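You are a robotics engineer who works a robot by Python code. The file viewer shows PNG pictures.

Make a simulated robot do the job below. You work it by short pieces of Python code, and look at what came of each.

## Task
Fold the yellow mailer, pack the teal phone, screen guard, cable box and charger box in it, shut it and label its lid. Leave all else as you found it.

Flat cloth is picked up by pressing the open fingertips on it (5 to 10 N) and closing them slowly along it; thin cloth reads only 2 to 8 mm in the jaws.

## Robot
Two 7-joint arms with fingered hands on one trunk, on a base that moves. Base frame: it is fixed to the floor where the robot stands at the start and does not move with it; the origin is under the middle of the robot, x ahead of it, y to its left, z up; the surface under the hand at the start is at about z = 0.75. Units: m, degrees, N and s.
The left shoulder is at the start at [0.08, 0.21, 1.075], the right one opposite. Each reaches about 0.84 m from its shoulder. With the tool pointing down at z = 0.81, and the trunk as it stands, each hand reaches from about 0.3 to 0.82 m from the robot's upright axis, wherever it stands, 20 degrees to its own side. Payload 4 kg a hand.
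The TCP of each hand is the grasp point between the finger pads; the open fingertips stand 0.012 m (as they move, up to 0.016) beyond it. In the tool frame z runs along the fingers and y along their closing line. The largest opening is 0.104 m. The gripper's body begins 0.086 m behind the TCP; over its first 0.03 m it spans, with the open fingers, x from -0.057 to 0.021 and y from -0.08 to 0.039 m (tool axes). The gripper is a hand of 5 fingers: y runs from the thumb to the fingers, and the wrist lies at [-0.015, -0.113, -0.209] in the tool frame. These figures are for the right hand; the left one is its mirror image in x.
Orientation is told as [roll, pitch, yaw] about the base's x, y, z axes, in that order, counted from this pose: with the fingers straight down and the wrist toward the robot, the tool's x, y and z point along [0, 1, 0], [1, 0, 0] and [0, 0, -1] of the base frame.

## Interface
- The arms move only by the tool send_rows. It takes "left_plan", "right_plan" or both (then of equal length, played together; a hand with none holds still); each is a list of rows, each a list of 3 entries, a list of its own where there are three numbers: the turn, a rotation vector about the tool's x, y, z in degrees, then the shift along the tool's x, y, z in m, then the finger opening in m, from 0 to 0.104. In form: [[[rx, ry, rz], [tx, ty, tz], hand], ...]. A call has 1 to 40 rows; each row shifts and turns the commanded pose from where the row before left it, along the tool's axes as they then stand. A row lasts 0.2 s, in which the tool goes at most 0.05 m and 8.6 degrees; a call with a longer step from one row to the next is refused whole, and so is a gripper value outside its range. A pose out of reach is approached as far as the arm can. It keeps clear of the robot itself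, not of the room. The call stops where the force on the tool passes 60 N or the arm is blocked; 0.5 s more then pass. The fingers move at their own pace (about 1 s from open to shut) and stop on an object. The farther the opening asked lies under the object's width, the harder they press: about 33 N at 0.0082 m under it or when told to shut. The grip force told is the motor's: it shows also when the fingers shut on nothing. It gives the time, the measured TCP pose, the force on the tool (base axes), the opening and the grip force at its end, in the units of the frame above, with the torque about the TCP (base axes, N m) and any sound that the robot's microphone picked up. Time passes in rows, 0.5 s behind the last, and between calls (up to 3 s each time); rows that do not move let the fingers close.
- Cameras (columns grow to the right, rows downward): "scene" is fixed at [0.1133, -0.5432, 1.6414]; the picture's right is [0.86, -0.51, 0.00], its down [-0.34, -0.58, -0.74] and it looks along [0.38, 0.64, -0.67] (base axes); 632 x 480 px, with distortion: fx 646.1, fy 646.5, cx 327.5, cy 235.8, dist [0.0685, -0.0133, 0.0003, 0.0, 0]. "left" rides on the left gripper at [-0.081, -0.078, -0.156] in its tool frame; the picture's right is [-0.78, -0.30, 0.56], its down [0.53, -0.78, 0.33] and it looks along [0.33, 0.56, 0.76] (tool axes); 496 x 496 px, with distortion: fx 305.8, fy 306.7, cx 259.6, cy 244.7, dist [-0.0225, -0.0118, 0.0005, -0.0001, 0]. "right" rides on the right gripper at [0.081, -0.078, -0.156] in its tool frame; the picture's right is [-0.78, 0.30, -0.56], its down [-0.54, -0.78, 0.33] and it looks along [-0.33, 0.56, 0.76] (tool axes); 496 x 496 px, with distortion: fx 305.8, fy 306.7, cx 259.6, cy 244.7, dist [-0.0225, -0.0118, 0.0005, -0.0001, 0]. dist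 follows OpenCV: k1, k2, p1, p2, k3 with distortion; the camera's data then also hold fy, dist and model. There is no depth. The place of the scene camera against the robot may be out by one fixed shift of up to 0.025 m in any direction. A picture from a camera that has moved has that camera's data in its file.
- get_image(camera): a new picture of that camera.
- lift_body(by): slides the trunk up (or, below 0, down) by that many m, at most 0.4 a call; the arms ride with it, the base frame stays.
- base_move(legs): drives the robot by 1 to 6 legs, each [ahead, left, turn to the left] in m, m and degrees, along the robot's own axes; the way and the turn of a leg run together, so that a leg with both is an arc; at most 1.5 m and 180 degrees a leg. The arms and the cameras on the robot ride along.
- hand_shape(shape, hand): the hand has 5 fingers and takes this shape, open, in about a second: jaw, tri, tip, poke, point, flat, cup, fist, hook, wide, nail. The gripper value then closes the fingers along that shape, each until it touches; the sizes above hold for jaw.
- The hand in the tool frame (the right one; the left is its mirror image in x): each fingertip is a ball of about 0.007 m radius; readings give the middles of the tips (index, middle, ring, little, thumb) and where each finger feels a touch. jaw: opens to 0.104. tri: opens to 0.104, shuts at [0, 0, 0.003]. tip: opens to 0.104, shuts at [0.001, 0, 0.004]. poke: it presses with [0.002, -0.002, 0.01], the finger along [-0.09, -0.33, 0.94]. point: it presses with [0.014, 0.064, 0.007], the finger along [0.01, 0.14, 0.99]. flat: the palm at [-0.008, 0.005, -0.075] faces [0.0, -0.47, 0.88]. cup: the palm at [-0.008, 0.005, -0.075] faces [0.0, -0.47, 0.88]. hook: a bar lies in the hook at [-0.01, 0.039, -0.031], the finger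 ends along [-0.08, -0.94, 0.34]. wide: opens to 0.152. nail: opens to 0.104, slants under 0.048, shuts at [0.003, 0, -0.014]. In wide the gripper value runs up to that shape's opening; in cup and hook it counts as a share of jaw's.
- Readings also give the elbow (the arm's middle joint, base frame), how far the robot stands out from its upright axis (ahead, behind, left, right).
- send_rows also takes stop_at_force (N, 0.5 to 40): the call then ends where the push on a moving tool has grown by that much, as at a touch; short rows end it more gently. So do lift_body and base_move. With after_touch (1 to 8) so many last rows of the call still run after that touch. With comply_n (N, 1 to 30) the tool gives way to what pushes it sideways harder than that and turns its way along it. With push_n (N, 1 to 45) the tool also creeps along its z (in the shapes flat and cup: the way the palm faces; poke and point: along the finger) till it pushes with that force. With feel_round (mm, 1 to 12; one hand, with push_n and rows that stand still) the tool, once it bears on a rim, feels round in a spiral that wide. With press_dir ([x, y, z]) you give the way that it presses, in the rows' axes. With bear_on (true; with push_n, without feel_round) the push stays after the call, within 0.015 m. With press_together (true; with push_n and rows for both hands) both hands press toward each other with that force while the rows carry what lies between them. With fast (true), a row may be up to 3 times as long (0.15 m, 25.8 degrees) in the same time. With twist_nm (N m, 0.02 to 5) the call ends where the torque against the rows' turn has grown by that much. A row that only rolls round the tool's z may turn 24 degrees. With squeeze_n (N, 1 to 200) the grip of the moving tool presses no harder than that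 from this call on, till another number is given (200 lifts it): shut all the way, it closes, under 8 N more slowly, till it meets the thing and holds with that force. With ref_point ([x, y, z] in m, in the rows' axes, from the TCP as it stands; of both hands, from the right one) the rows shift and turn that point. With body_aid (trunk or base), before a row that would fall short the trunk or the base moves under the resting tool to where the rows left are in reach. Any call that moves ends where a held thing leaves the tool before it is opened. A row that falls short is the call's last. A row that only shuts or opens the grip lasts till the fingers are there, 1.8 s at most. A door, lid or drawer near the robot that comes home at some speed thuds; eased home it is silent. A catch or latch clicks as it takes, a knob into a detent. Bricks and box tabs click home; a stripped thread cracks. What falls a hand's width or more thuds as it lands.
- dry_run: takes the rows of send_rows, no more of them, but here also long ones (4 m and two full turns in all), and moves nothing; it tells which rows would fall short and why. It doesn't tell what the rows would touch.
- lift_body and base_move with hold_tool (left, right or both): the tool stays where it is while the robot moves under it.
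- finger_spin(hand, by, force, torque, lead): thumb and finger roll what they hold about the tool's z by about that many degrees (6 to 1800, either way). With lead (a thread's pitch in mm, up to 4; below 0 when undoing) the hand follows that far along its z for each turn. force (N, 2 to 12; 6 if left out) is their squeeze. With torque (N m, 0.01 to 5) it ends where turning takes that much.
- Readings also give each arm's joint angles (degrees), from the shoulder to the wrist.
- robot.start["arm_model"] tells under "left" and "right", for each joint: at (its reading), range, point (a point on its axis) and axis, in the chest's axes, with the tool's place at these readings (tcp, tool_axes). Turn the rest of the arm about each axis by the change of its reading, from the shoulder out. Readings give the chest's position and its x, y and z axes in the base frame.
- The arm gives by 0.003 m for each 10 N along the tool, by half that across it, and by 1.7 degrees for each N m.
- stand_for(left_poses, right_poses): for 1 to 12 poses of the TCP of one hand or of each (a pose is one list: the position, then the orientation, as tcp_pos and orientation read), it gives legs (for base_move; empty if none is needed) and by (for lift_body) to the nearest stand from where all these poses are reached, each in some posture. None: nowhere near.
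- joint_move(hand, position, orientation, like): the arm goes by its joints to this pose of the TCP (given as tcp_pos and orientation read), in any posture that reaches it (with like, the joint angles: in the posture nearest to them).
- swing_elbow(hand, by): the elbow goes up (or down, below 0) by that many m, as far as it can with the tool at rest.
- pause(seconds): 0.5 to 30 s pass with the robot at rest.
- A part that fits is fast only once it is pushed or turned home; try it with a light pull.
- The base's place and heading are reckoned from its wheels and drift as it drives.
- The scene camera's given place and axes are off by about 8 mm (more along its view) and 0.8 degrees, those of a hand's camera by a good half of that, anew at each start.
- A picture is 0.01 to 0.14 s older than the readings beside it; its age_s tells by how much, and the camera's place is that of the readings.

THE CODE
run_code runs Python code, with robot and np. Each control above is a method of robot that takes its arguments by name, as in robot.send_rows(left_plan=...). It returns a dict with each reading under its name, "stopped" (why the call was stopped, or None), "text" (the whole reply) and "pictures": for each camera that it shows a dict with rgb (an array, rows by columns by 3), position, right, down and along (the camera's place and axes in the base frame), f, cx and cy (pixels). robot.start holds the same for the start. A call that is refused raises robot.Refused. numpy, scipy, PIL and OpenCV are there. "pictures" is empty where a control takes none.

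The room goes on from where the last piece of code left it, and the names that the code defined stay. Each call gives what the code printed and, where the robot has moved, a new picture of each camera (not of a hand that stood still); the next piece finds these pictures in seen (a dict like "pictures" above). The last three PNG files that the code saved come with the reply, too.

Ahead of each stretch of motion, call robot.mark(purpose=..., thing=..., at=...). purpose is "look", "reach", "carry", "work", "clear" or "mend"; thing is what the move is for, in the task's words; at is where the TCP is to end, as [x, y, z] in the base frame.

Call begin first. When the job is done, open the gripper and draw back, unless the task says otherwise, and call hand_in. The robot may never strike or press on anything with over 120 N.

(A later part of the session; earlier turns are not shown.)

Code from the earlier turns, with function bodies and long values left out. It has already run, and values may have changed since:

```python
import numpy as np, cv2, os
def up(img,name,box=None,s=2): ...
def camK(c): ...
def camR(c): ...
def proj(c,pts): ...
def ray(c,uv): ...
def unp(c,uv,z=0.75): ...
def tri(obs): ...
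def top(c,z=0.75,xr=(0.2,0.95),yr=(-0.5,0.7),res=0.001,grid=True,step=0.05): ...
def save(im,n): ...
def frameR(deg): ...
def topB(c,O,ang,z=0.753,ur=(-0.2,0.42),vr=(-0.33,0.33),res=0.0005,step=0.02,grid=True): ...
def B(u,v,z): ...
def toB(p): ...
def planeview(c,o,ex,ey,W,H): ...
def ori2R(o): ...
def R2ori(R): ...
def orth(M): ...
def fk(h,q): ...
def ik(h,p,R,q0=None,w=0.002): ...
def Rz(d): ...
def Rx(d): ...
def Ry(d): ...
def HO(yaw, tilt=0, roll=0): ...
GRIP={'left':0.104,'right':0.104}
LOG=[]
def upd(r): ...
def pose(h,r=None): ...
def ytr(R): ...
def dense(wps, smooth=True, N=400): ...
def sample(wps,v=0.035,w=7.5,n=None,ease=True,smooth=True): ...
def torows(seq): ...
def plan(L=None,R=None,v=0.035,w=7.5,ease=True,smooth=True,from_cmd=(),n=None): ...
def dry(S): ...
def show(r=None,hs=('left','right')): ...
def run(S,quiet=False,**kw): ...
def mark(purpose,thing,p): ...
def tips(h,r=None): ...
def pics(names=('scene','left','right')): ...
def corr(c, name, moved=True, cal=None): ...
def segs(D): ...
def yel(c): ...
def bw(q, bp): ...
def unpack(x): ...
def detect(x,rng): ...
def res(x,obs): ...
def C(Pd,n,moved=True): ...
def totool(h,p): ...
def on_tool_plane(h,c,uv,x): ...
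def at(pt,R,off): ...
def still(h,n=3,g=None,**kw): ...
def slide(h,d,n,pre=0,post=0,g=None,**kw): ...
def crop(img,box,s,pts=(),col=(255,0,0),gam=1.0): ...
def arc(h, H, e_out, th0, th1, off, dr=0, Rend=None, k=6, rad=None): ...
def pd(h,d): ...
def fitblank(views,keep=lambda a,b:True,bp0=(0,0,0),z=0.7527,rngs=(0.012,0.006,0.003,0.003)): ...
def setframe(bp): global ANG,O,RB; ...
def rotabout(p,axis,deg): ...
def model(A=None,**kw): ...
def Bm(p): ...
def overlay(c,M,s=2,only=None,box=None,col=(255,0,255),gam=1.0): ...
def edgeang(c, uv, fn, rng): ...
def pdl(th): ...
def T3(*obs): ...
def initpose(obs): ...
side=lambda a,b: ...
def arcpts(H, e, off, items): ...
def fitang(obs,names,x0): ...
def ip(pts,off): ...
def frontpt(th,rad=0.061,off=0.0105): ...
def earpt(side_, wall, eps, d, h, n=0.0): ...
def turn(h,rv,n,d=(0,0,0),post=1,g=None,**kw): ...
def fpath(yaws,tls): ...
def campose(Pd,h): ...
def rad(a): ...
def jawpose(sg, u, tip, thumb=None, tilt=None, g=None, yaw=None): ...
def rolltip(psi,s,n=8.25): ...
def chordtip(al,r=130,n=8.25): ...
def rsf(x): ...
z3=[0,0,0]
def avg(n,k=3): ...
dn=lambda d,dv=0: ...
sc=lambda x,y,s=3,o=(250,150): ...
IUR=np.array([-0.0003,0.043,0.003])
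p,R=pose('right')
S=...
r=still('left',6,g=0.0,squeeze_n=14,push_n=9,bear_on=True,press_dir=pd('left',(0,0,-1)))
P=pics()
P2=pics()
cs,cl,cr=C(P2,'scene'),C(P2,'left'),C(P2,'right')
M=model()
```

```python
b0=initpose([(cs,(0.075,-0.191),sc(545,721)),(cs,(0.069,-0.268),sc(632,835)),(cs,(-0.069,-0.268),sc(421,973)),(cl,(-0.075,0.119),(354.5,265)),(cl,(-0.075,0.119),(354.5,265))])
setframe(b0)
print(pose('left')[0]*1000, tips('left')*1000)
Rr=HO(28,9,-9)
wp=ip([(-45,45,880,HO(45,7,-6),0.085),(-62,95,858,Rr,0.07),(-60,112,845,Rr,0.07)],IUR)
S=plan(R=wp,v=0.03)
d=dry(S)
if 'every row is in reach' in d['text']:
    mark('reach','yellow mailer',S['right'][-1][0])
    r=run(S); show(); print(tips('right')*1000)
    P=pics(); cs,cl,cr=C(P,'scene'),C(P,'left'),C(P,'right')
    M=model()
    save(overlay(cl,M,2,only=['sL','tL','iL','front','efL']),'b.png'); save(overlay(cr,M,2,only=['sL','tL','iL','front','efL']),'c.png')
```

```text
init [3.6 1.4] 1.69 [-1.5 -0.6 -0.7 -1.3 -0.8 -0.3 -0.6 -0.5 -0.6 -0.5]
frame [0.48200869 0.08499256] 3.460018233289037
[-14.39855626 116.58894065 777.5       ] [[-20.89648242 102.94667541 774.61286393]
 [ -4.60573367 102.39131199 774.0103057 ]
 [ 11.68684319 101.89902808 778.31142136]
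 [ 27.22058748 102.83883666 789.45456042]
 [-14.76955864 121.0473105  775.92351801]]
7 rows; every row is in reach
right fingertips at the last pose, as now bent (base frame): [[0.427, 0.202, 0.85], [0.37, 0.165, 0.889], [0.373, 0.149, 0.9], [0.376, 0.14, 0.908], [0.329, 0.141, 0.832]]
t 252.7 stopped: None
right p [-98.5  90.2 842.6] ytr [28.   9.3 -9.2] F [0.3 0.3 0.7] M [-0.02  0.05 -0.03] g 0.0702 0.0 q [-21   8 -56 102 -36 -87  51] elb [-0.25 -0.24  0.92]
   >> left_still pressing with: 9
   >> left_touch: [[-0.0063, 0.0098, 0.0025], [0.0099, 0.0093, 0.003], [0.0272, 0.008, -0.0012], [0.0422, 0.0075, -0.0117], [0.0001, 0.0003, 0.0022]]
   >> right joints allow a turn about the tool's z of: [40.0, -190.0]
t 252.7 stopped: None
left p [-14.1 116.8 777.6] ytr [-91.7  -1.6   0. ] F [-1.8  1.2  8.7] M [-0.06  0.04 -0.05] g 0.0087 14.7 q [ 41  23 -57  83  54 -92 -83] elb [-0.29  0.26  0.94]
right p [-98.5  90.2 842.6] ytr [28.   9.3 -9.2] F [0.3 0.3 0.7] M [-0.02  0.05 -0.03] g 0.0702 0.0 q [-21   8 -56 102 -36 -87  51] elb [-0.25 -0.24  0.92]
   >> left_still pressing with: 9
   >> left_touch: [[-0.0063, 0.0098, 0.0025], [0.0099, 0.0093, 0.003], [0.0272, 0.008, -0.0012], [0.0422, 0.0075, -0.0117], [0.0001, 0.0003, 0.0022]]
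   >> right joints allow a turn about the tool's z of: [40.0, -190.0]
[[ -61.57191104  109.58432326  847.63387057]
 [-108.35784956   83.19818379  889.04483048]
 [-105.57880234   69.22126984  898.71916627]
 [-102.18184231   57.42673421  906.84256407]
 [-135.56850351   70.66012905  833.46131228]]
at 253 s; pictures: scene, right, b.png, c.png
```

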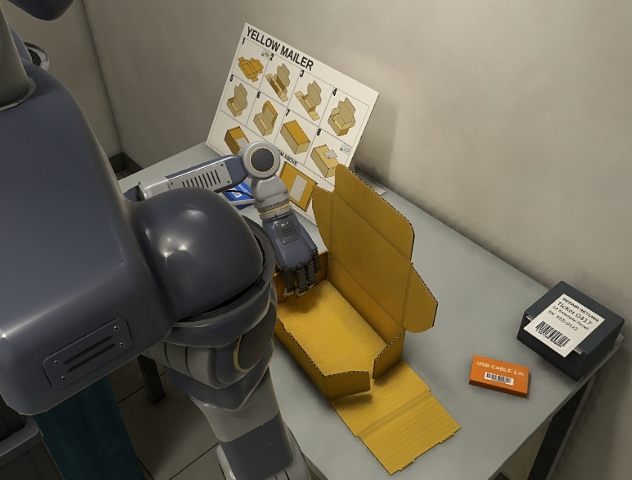

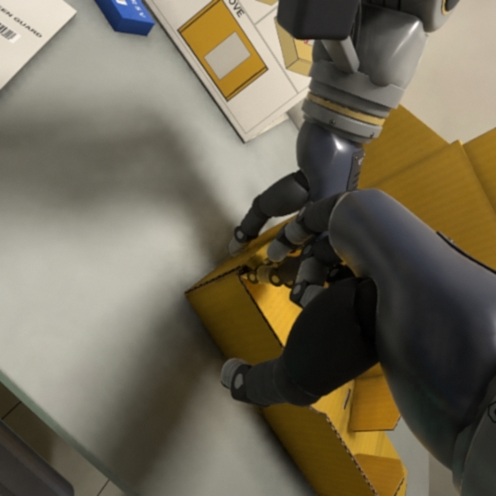

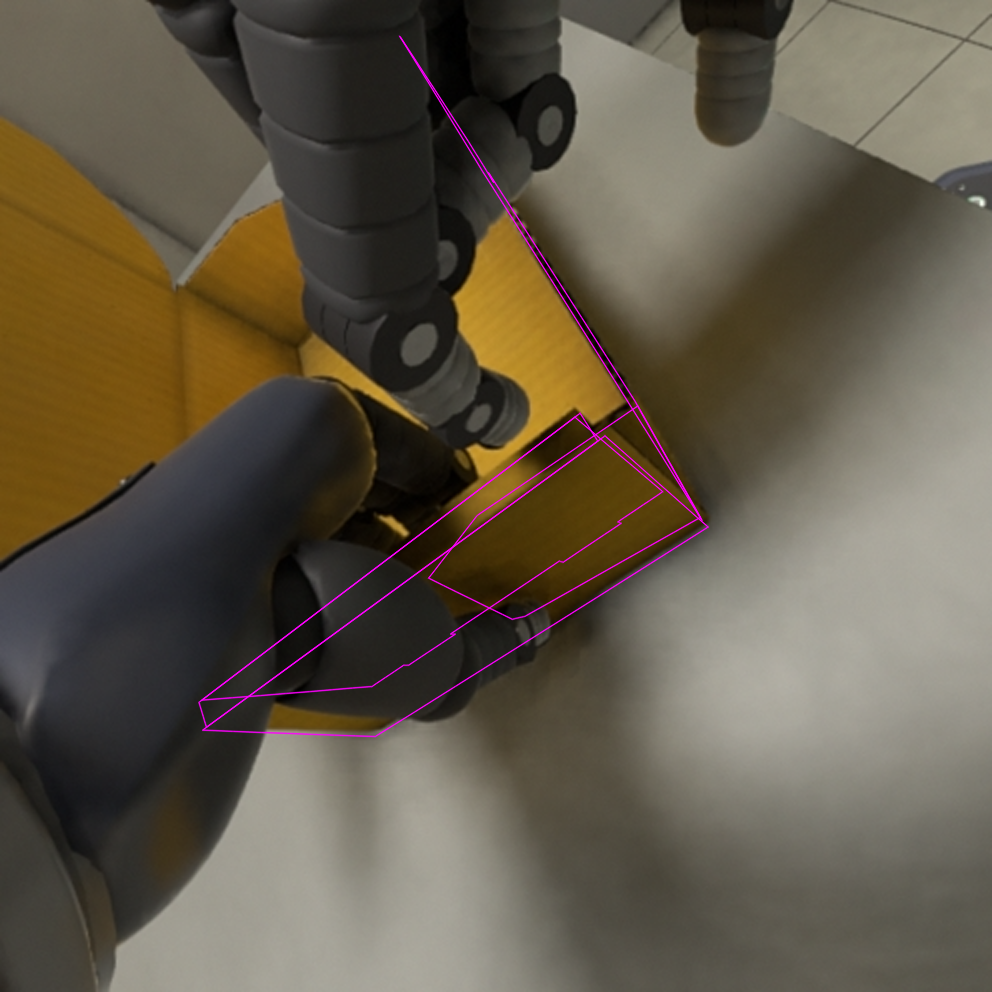

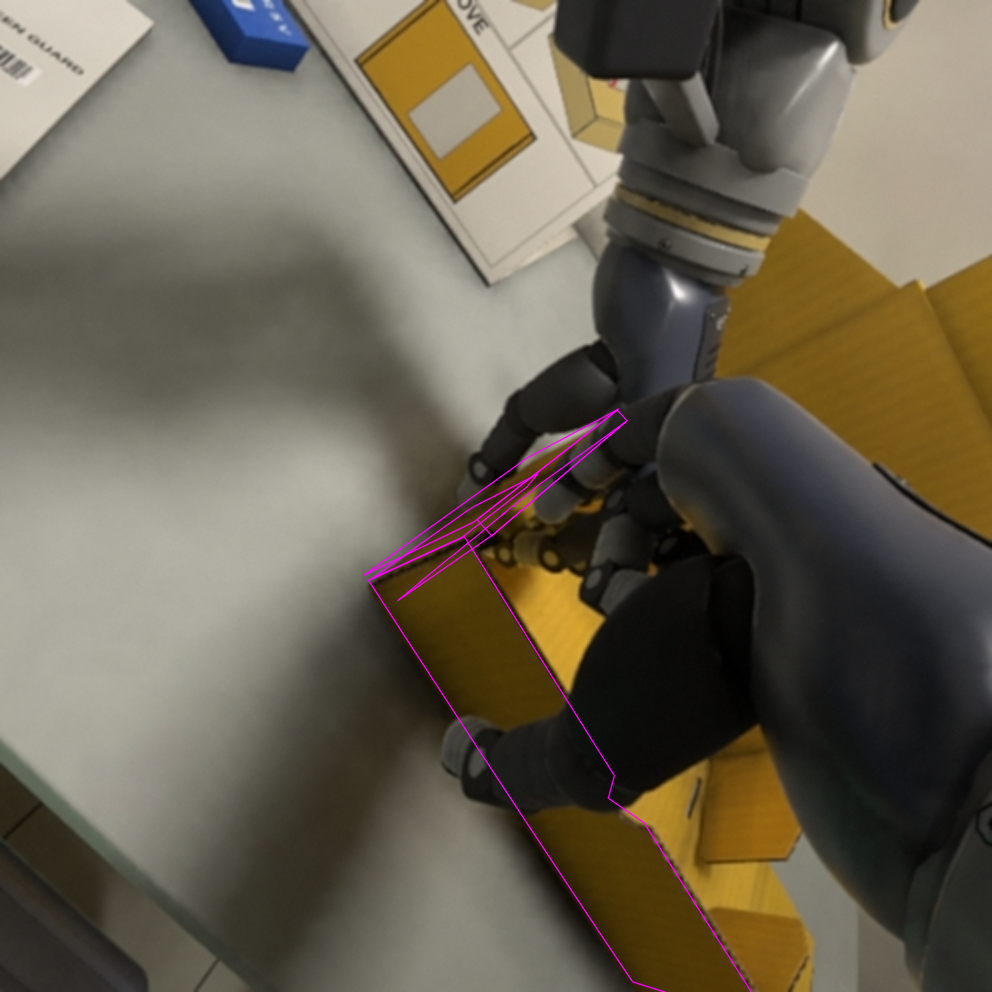

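```python
mark('work','yellow mailer',at((-0.060,0.1125,0.832),Rr,IUR))
S=plan(R=ip([(-60,112.5,838,Rr),(-60,112.5,830,Rr)],IUR),v=0.004,ease=False)
r=run(S,stop_at_force=4); print(tips('right')[0]*1000)
r=still('right',7,push_n=18,bear_on=True,press_dir=pd('right',(0,0,-1))); print(tips('right')[0]*1000)
show()
P=pics(); cs,cl,cr=C(P,'scene'),C(P,'left'),C(P,'right')
a=crop(cs['rgb'],(265,235,355,325),8,gam=0.7); b=crop(cl['rgb'],(230,165,380,315),5,gam=0.6)
save(a,'a.png'); save(b,'b.png')
```

```text
t 254.7 stopped: stopped in row 5 (right hand): the force on the tool changed by as much as was asked; the commanded pose now lies on the row's line, as far along as the tool got
right p [-99.4  96.  829.6] ytr [28.3  9.3 -8.6] F [0.2 1.9 3.7] M [ 0.07 -0.08  0.08] g 0.0704 0.1 q [-21   7 -56 100 -36 -84  53] elb [-0.26 -0.24  0.92]
   >> left_still pressing with: 9
   >> left_touch: [[-0.0062, 0.0102, 0.003], [0.01, 0.0091, 0.0034], [0.028, 0.0087, -0.0012], [0.0422, 0.007, -0.0121], [0.0001, 0.0007, 0.0025]]
   >> right_touch: [[-0.0047, 0.0449, 0.0091], -, -, -, -]
   >> right joints allow a turn about the tool's z of: [50.0, -180.0]
   >> stopped in row 5 (right hand): the force on the tool changed by as much as was asked; the commanded pose now lies on the row's line, as far along as the tool got
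[-61.36374182 115.71562263 834.05625954]
t 256.6 stopped: None
right p [-97.5  98.6 823.1] ytr [28.2 10.9 -8.8] F [-2.4  3.3 16.6] M [ 0.32 -0.7   0.18] g 0.0702 0.1 q [-21   6 -56  98 -39 -82  54] elb [-0.26 -0.25  0.93]
   >> left_mean force: [-0.95, 0.24, 8.41]
   >> left_still pressing with: 9
   >> left_touch: [[-0.0066, 0.0092, 0.003], [0.0096, 0.0092, 0.0027], -, [0.0418, 0.0073, -0.0116], [0.0003, -0.0004, 0.0021]]
   >> right_mean force: [-2.59, 2.21, 12.78]
   >> right_still pressing with: 18
   >> right_touch: [[-0.0045, 0.0461, 0.0089], -, -, -, -]
   >> right joints allow a turn about the tool's z of: [50.0, -170.0]
[-58.90311034 118.68280096 829.10237638]
t 256.6 stopped: None
left p [-14.3 116.8 777.4] ytr [-91.7  -1.7   0.2] F [-0.4  1.2  8.6] M [-0.07  0.01  0.03] g 0.0087 14.4 q [ 41  23 -57  83  54 -91 -83] elb [-0.29  0.26  0.94]
right p [-97.5  98.6 823.1] ytr [28.2 10.9 -8.8] F [-2.4  3.3 16.6] M [ 0.32 -0.7   0.18] g 0.0702 0.1 q [-21   6 -56  98 -39 -82  54] elb [-0.26 -0.25  0.93]
   >> left_mean force: [-0.95, 0.24, 8.41]
   >> left_still pressing with: 9
   >> left_touch: [[-0.0066, 0.0092, 0.003], [0.0096, 0.0092, 0.0027], -, [0.0418, 0.0073, -0.0116], [0.0003, -0.0004, 0.0021]]
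   >> right_mean force: [-2.59, 2.21, 12.78]
   >> right_still pressing with: 18
   >> right_touch: [[-0.0045, 0.0461, 0.0089], -, -, -, -]
   >> right joints allow a turn about the tool's z of: [50.0, -170.0]
at 257 s; pictures: scene, right, a.png, b.png
```

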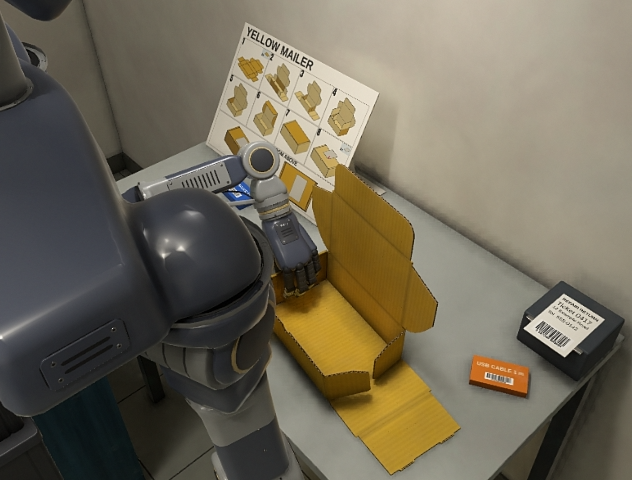

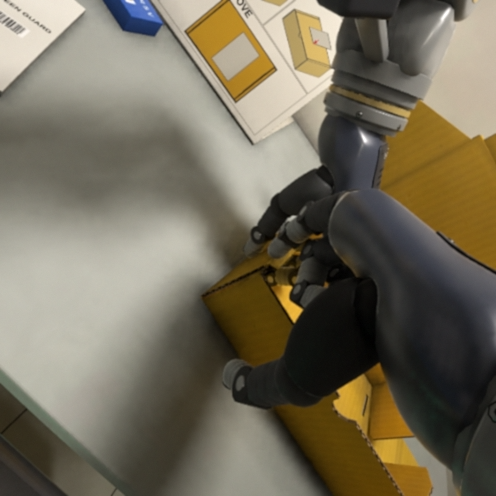

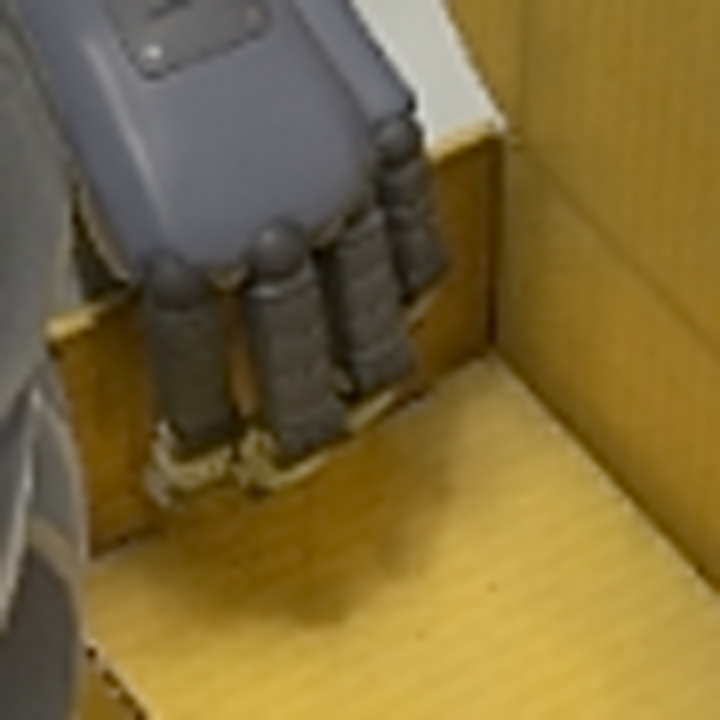

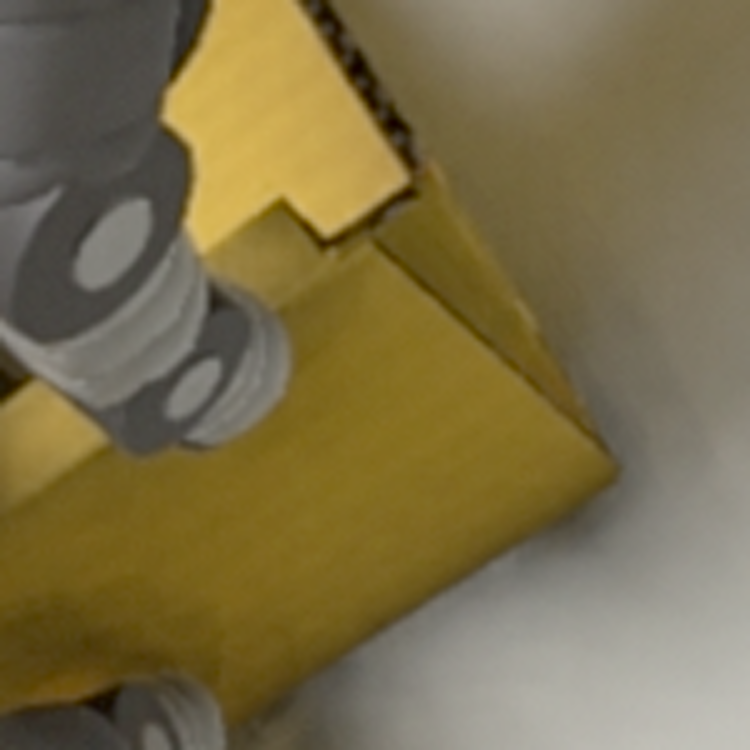

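```python
cr=avg('right',3); cl=avg('left',2)
tp=tips('right')[0]
im=overlay(cr,model(),8,box=(220,190,340,310),only=['tL'],gam=0.55)
uv=proj(cr,Bm([tp]))[0]; cv2.circle(im,(int((uv[0]+.5-220)*8),int((uv[1]+.5-190)*8)),5,(255,0,0),-1)
save(im,'c.png')
im=overlay(cl,model(),8,box=(230,170,350,290),only=['tL'],gam=0.55)
uv=proj(cl,Bm([tp]))[0]; cv2.circle(im,(int((uv[0]+.5-230)*8),int((uv[1]+.5-170)*8)),5,(255,0,0),-1)
save(im,'b.png')
```

```text
at 257 s; pictures: c.png, b.png
```

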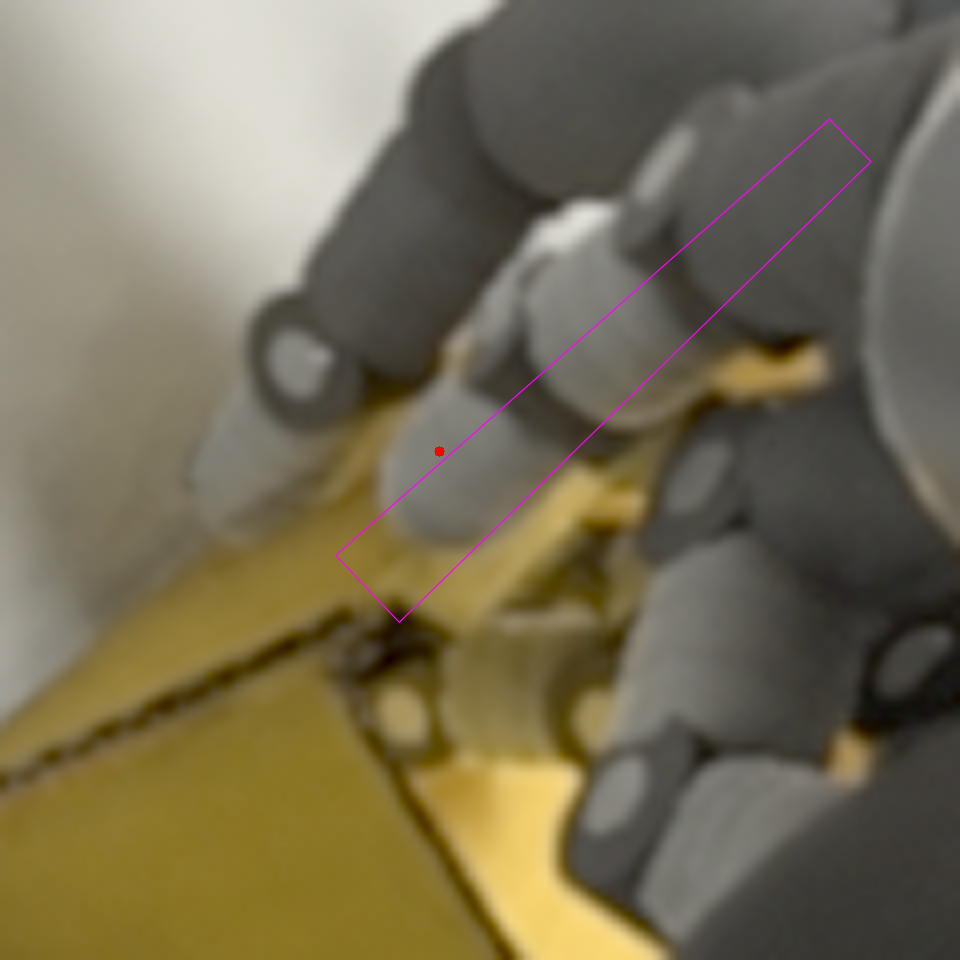

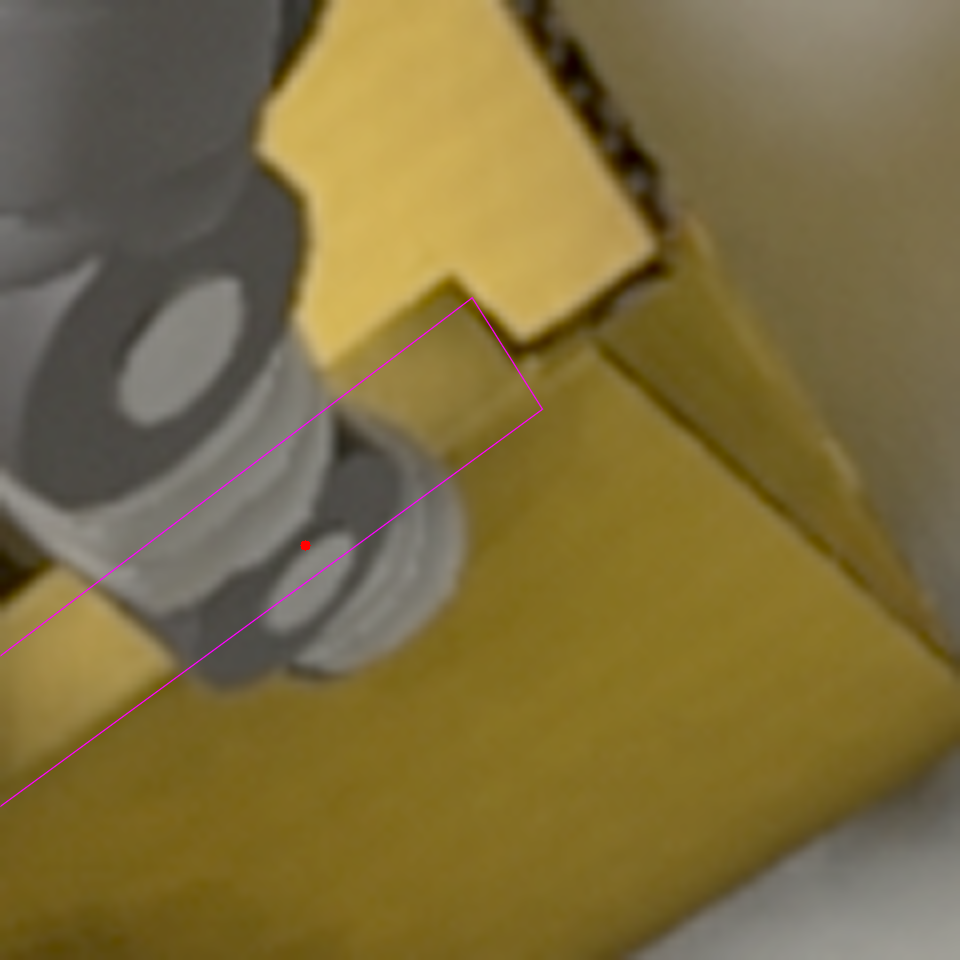

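```python
p,R=pose('right')
tl=lambda d:[float(x) for x in R.T@np.array(d,float)]
mark('work','yellow mailer',at((-0.059,0.110,0.832),Rr,IUR))
r=upd(robot.send_rows(right_plan=[[z3,tl((0,0,0.007)),0.07],[z3,tl((0,-0.003,0.006)),0.07],[z3,tl((0,-0.004,0.001)),0.07]])); LOG.append(r); show(r,('right',))
tp=tips('right')[0]; p,R=pose('right'); tq=p+R@IUR; print(tp*1000,tq*1000)
r=slide('right',(0,0.1095-tq[1],-0.009),4,stop_at_force=4); p,R=pose('right'); print(tips('right')[0]*1000,(p+R@IUR)*1000)
r=still('right',7,push_n=18,bear_on=True,press_dir=pd('right',(0,-0.08,-1))); print(tips('right')[0]*1000)
show()
P=pics(); cs,cl,cr=C(P,'scene'),C(P,'left'),C(P,'right')
a=crop(cs['rgb'],(265,235,355,325),8,gam=0.7); b=crop(cl['rgb'],(230,165,380,315),5,gam=0.6)
save(a,'a.png'); save(b,'b.png'); save(crop(cr['rgb'],(200,190,340,320),6,gam=0.6),'c.png')
```

```text
t 257.7 stopped: None
right p [-98.4  90.1 828.1] ytr [28.3  8.8 -8.8] F [ 0.7  7.2 -1.3] M [-0.03  0.04  0.23] g 0.0706 0.1 q [-20   6 -55 101 -37 -83  51] elb [-0.26 -0.25  0.92]
   >> left_still pressing with: 9
   >> left_touch: [[-0.0072, 0.012, 0.0033], [0.01, 0.0106, 0.0032], [0.0264, 0.008, -0.0007], -, [0.0001, 0.002, 0.0016]]
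   >> right_touch: [[-0.0023, 0.0412, 0.0098], -, -, -, -]
   >> right joints allow a turn about the tool's z of: [50.0, -180.0]
[-63.18731674 110.44026364 830.0197526 ] [-60.29722781 109.83233889 831.79396044]
t 258.9 stopped: stopped in row 3 (right hand): the force on the tool changed by as much as was asked; the commanded pose now lies on the row's line, as far along as the tool got
right p [-101.4   91.9  825.9] ytr [29.2  9.  -8.5] F [-1.6  2.5  0.2] M [ 0.03 -0.07  0.14] g 0.0703 0.2 q [-20   6 -55 100 -37 -82  51] elb [-0.26 -0.25  0.93]
   >> left_still pressing with: 9
   >> left_touch: [[-0.0067, 0.0128, 0.0044], [0.0097, 0.0095, 0.0036], [0.0253, 0.0065, -0.0007], -, [-0.0001, 0.0024, 0.0022]]
   >> right_touch: [[-0.0059, 0.0422, 0.0097], -, -, -, -]
   >> right joints allow a turn about the tool's z of: [50.0, -180.0]
   >> stopped in row 3 (right hand): the force on the tool changed by as much as was asked; the commanded pose now lies on the row's line, as far along as the tool got
[-66.31361514 109.24886035 830.04932615] [-63.62786859 112.22057003 829.73996058]
t 260.8 stopped: None
right p [-99.7  89.9 814.6] ytr [28.8  9.3 -8.7] F [-0.6  3.3  1.7] M [ 0.05 -0.05  0.08] g 0.0709 0.1 q [-20   4 -55  99 -38 -80  52] elb [-0.27 -0.25  0.93]
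   >> left_mean force: [-0.5, -4.16, 8.57]
   >> left_still pressing with: 9
   >> left_touch: [[-0.007, 0.0125, 0.0028], [0.0102, 0.0101, 0.0031], [0.0257, 0.0059, -0.0013], -, [0.0008, 0.0009, 0.0018]]
   >> right_mean force: [-3.72, 0.88, 10.57]
   >> right_still pressing with: 18
   >> right_touch: [[-0.0026, 0.0418, 0.0041], -, -, -, -]
   >> right joints allow a turn about the tool's z of: [50.0, -180.0]
[-62.27200686 112.52847158 818.91109553]
t 260.8 stopped: None
left p [-14.4 114.2 777.1] ytr [-91.7  -1.4  -0.1] F [-2.  -3.5  9.4] M [-0.09  0.02  0.08] g 0.011 14.4 q [ 41  23 -57  82  54 -91 -83] elb [-0.29  0.26  0.95]
right p [-99.7  89.9 814.6] ytr [28.8  9.3 -8.7] F [-0.6  3.3  1.7] M [ 0.05 -0.05  0.08] g 0.0709 0.1 q [-20   4 -55  99 -38 -80  52] elb [-0.27 -0.25  0.93]
   >> left_mean force: [-0.5, -4.16, 8.57]
   >> left_still pressing with: 9
   >> left_touch: [[-0.007, 0.0125, 0.0028], [0.0102, 0.0101, 0.0031], [0.0257, 0.0059, -0.0013], -, [0.0008, 0.0009, 0.0018]]
   >> right_mean force: [-3.72, 0.88, 10.57]
   >> right_still pressing with: 18
   >> right_touch: [[-0.0026, 0.0418, 0.0041], -, -, -, -]
   >> right joints allow a turn about the tool's z of: [50.0, -180.0]
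at 261 s; pictures: scene, right, a.png, b.png, c.png
```

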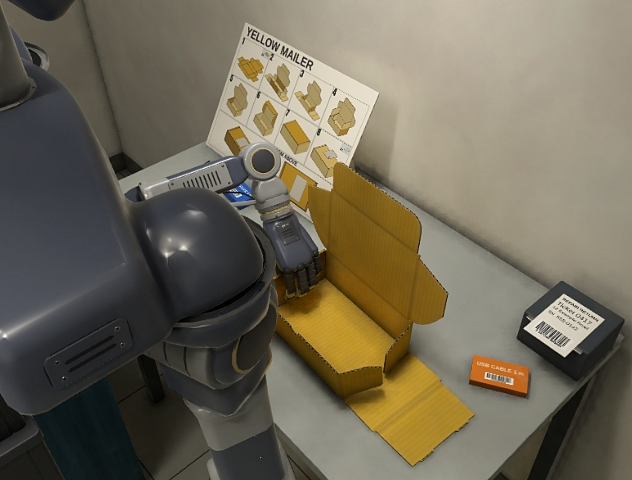

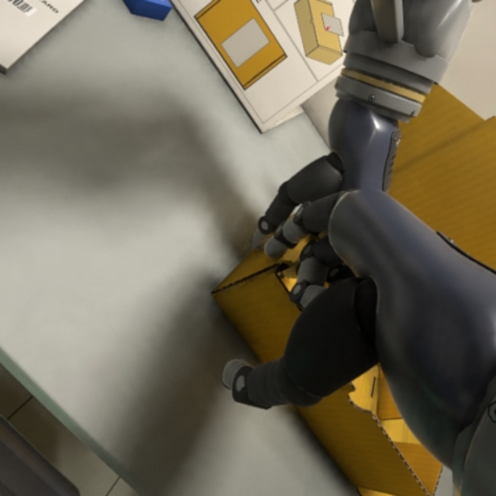

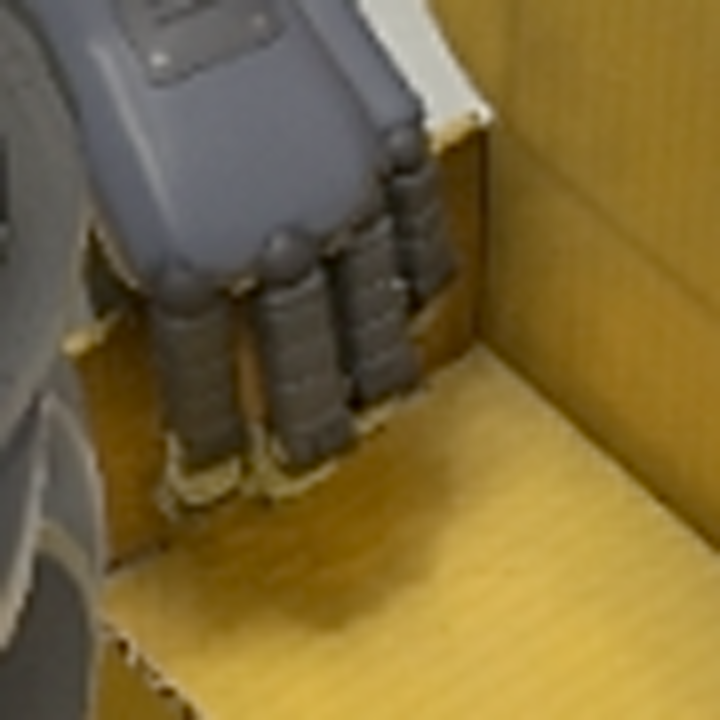

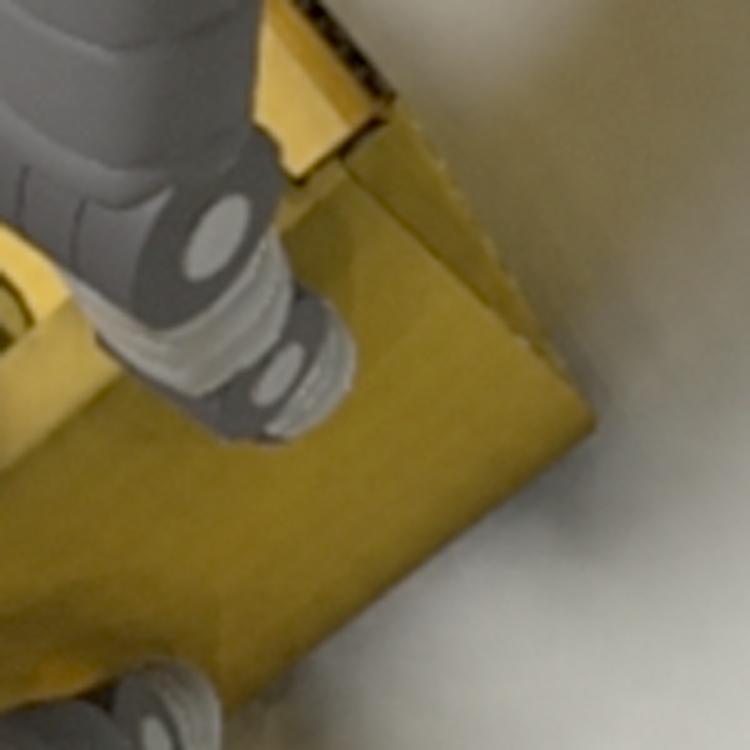

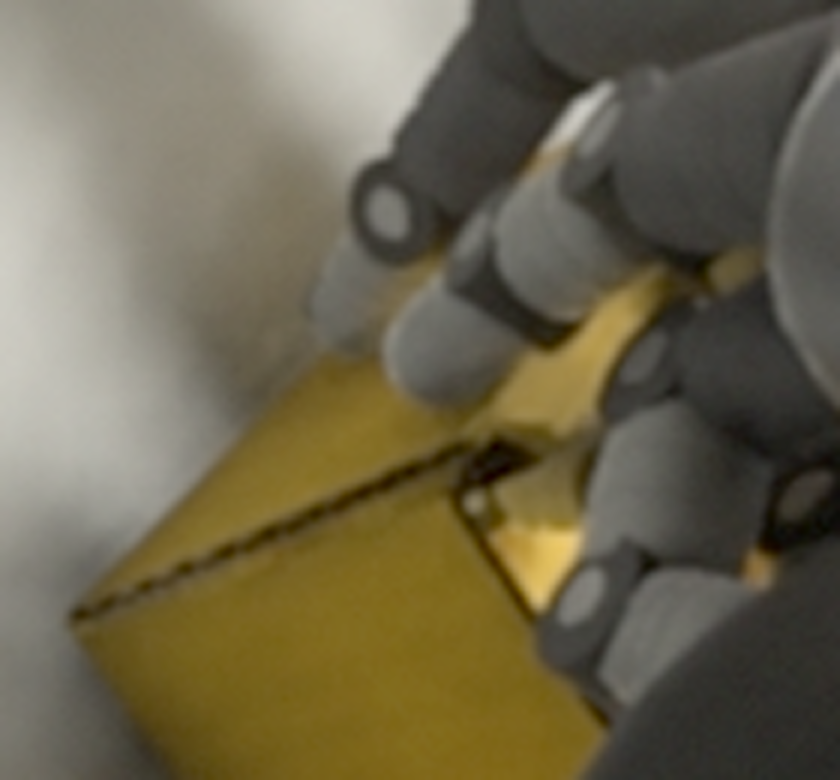

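```python
p,R=pose('right')
tl=lambda d:[float(x) for x in R.T@np.array(d,float)]
mark('mend','yellow mailer',at((-0.060,0.112,0.848),Rr,IUR))
r=upd(robot.send_rows(right_plan=[[z3,tl((0,0.004,0.012)),0.07],[z3,tl((0,0.002,0.018)),0.07],[z3,tl((0,-0.002,0.012)),0.07]])); LOG.append(r); show()
p,R=pose('right'); print(tips('right')[0]*1000,(p+R@IUR)*1000)
cs,cl,cr=avg('scene',1),avg('left',2),avg('right',2)
M=model()
save(overlay(cs,M,3,box=(250,150,500,480)),'a.png'); save(overlay(cl,M,5,box=(200,160,390,330),only=['tL','sL'],gam=0.6),'b.png'); save(overlay(cr,M,6,box=(170,190,330,330),only=['tL','sL'],gam=0.6),'c.png')
```

```text
t 262.0 stopped: None
left p [-14.2 114.4 777. ] ytr [-91.6  -1.4   0.2] F [-2.2 -3.5  9.3] M [-0.13 -0.01  0.04] g 0.0111 14.0 q [ 41  23 -57  82  54 -91 -83] elb [-0.29  0.26  0.95]
right p [-99.9  95.2 855.5] ytr [28.8  9.2 -8.7] F [-0.5  0.2 -0.2] M [0.01 0.04 0.  ] g 0.0702 0.0 q [-23  10 -55 104 -34 -89  50] elb [-0.24 -0.24  0.93]
   >> left_still pressing with: 9
   >> left_touch: [[-0.007, 0.0122, 0.0032], [0.0105, 0.0085, 0.0026], [0.0262, 0.007, -0.0009], -, [-0.0002, 0.0009, 0.0024]]
   >> right joints allow a turn about the tool's z of: [40.0, -200.0]
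[-62.99761723 114.66588772 860.43568889] [-61.99149839 115.25566622 859.49235109]
at 262 s; pictures: scene, right, a.png, b.png, c.png
```

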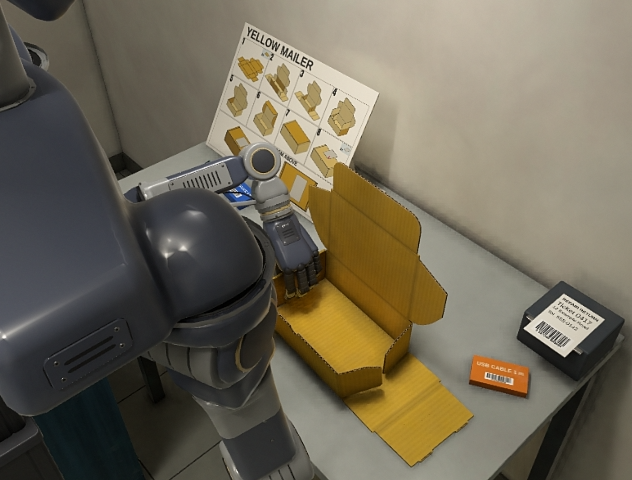

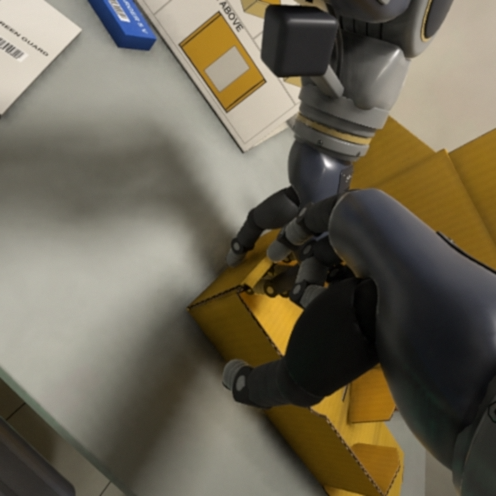

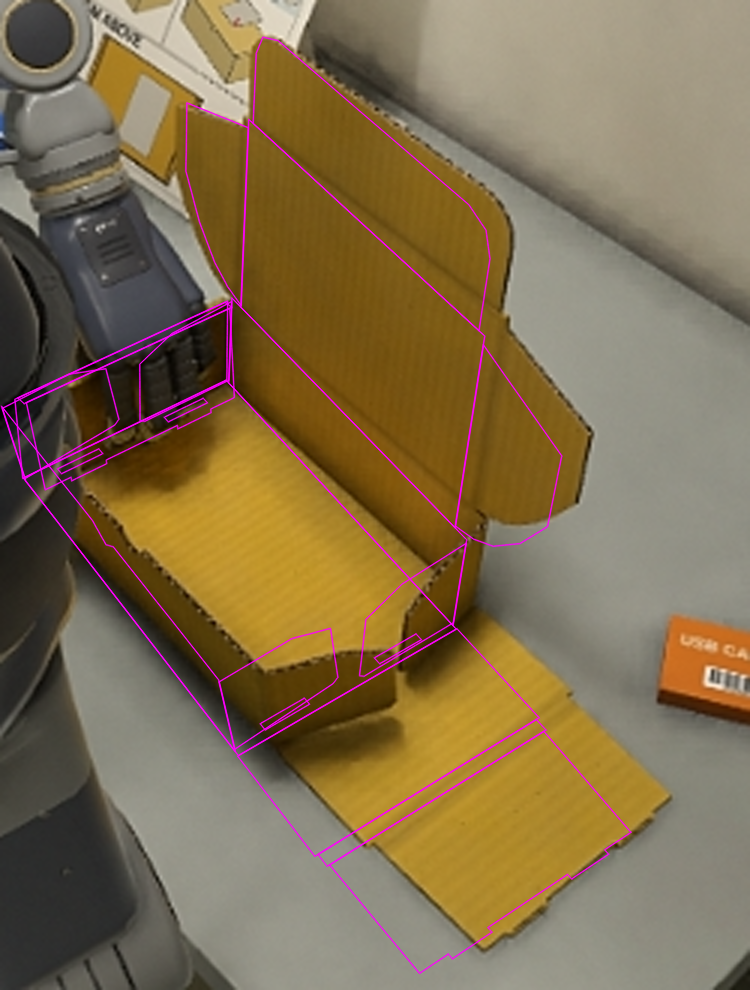

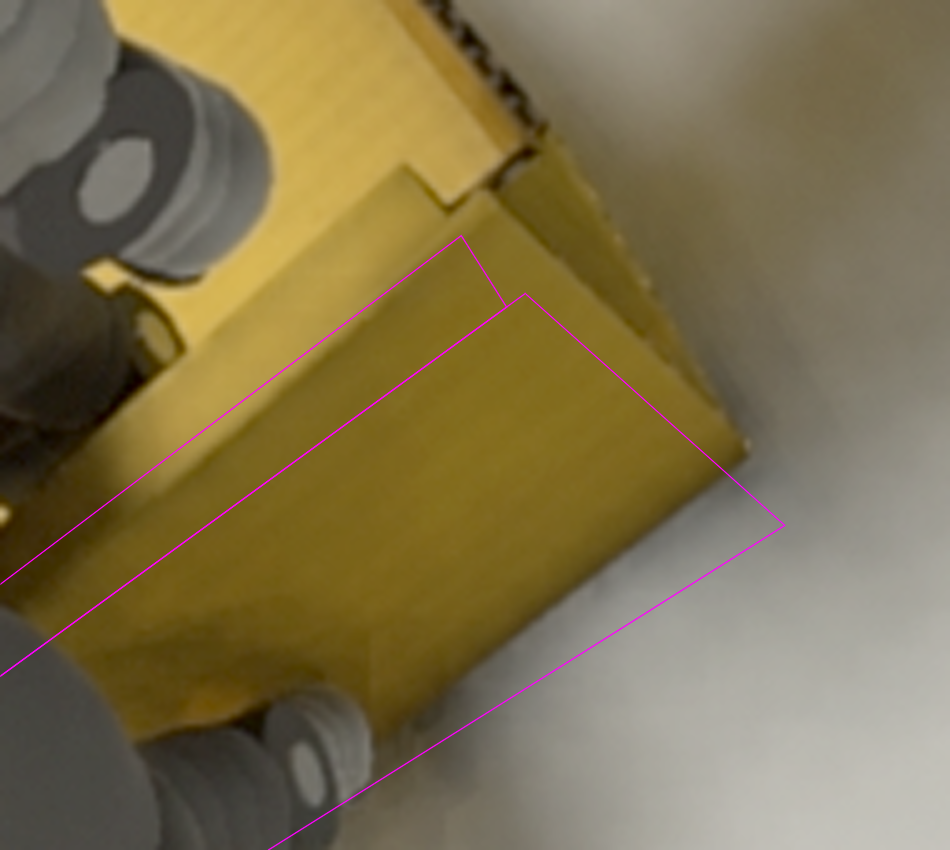

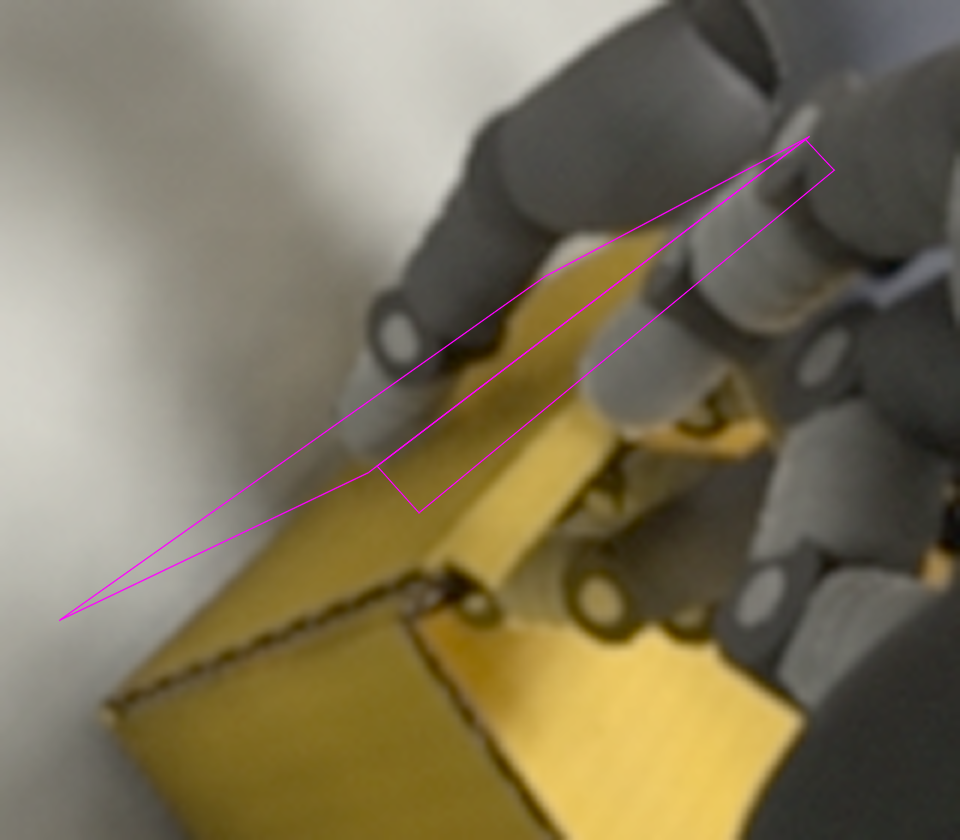

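```python
b0=initpose([(cs,(0.075,-0.191),sc(572,692)),(cs,(0.069,-0.268),sc(671,797)),(cs,(-0.069,-0.268),sc(484,950)),(cs,(-0.075,-0.191),sc(366,846)),(cl,(-0.075,0.119),(349.6,250.6)),(cr,(-0.075,0.119),(187.6,308.8))])
setframe(b0)
A=T3((cl,(281.2,192.6)),(cr,(251.6,288.3)))
Bq=T3((cl,(297.6,198.2)),(cr,(240.4,284.6)))
Cq=T3((cl,(349.6,250.6)),(cr,(187.6,308.8)))
show(); p,R=pose('right'); print(tips('right')[0]*1000,(p+R@IUR)*1000); print(tips('left')*1000)
# strip's inner edge seen from the right camera, put at the triangulated height
for uv in [(251.6,288.3),(170+610/6-.4,190+450/6-.4)]:
    print(toB(unp(cr,uv,A[2]))*1000)
M=model()
save(overlay(cl,M,5,box=(200,160,390,330),only=['tL','sL'],gam=0.6),'b.png'); save(overlay(cr,M,6,box=(170,190,330,330),only=['tL','sL'],gam=0.6),'c.png')
```

```text
init [ 8.8 -5.2] 5.16 [ 0.5  0.7  0.9  0.1  0.3  1.1  1.5  0.9 -0.4 -2.2 -2.5 -4.5]
frame [0.49111545 0.08032584] 8.620836127114323
[-70.1 108.  824.9] [[-3.6, -1.8], [-2.4, -0.3]]
[-74.5 115.6 822.3] [[-2.8, -1.4], [-1.9, -0.3]]
[-73.1 115.2 746.8] [[-3.0, -1.8], [-2.3, -0.8]]
t 262.0 stopped: None
left p [-12.2 121.2 777. ] ytr [-96.7  -1.4   0.2] F [-2.5 -3.3  9.3] M [-0.13 -0.    0.04] g 0.0111 14.0 q [ 41  23 -57  82  54 -91 -83] elb [-0.27  0.29  0.95]
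right p [-99.3 109.8 855.5] ytr [23.7  9.2 -8.7] F [-0.5  0.3 -0.2] M [0.02 0.04 0.  ] g 0.0702 0.0 q [-23  10 -55 104 -34 -89  50] elb [-0.27 -0.21  0.93]
   >> left_still pressing with: 9
   >> left_touch: [[-0.007, 0.0122, 0.0032], [0.0105, 0.0085, 0.0026], [0.0262, 0.007, -0.0009], -, [-0.0002, 0.0009, 0.0024]]
   >> right joints allow a turn about the tool's z of: [40.0, -200.0]
[-60.73222096 125.84683793 860.43568889] [-59.67712931 126.34372363 859.49235109]
[[-20.65227398 106.53133526 773.89630006]
 [ -3.57645908 105.3229189  773.97551812]
 [ 13.69352303 105.01212798 777.57845122]
 [ 28.36499975 103.39922031 789.23633695]
 [-12.58864856 125.4060764  774.59779278]]
[[-68.04303863 106.26549385 824.85804014]]
[[-30.66740897 106.26175748 824.85804014]]
at 262 s; pictures: b.png, c.png
```

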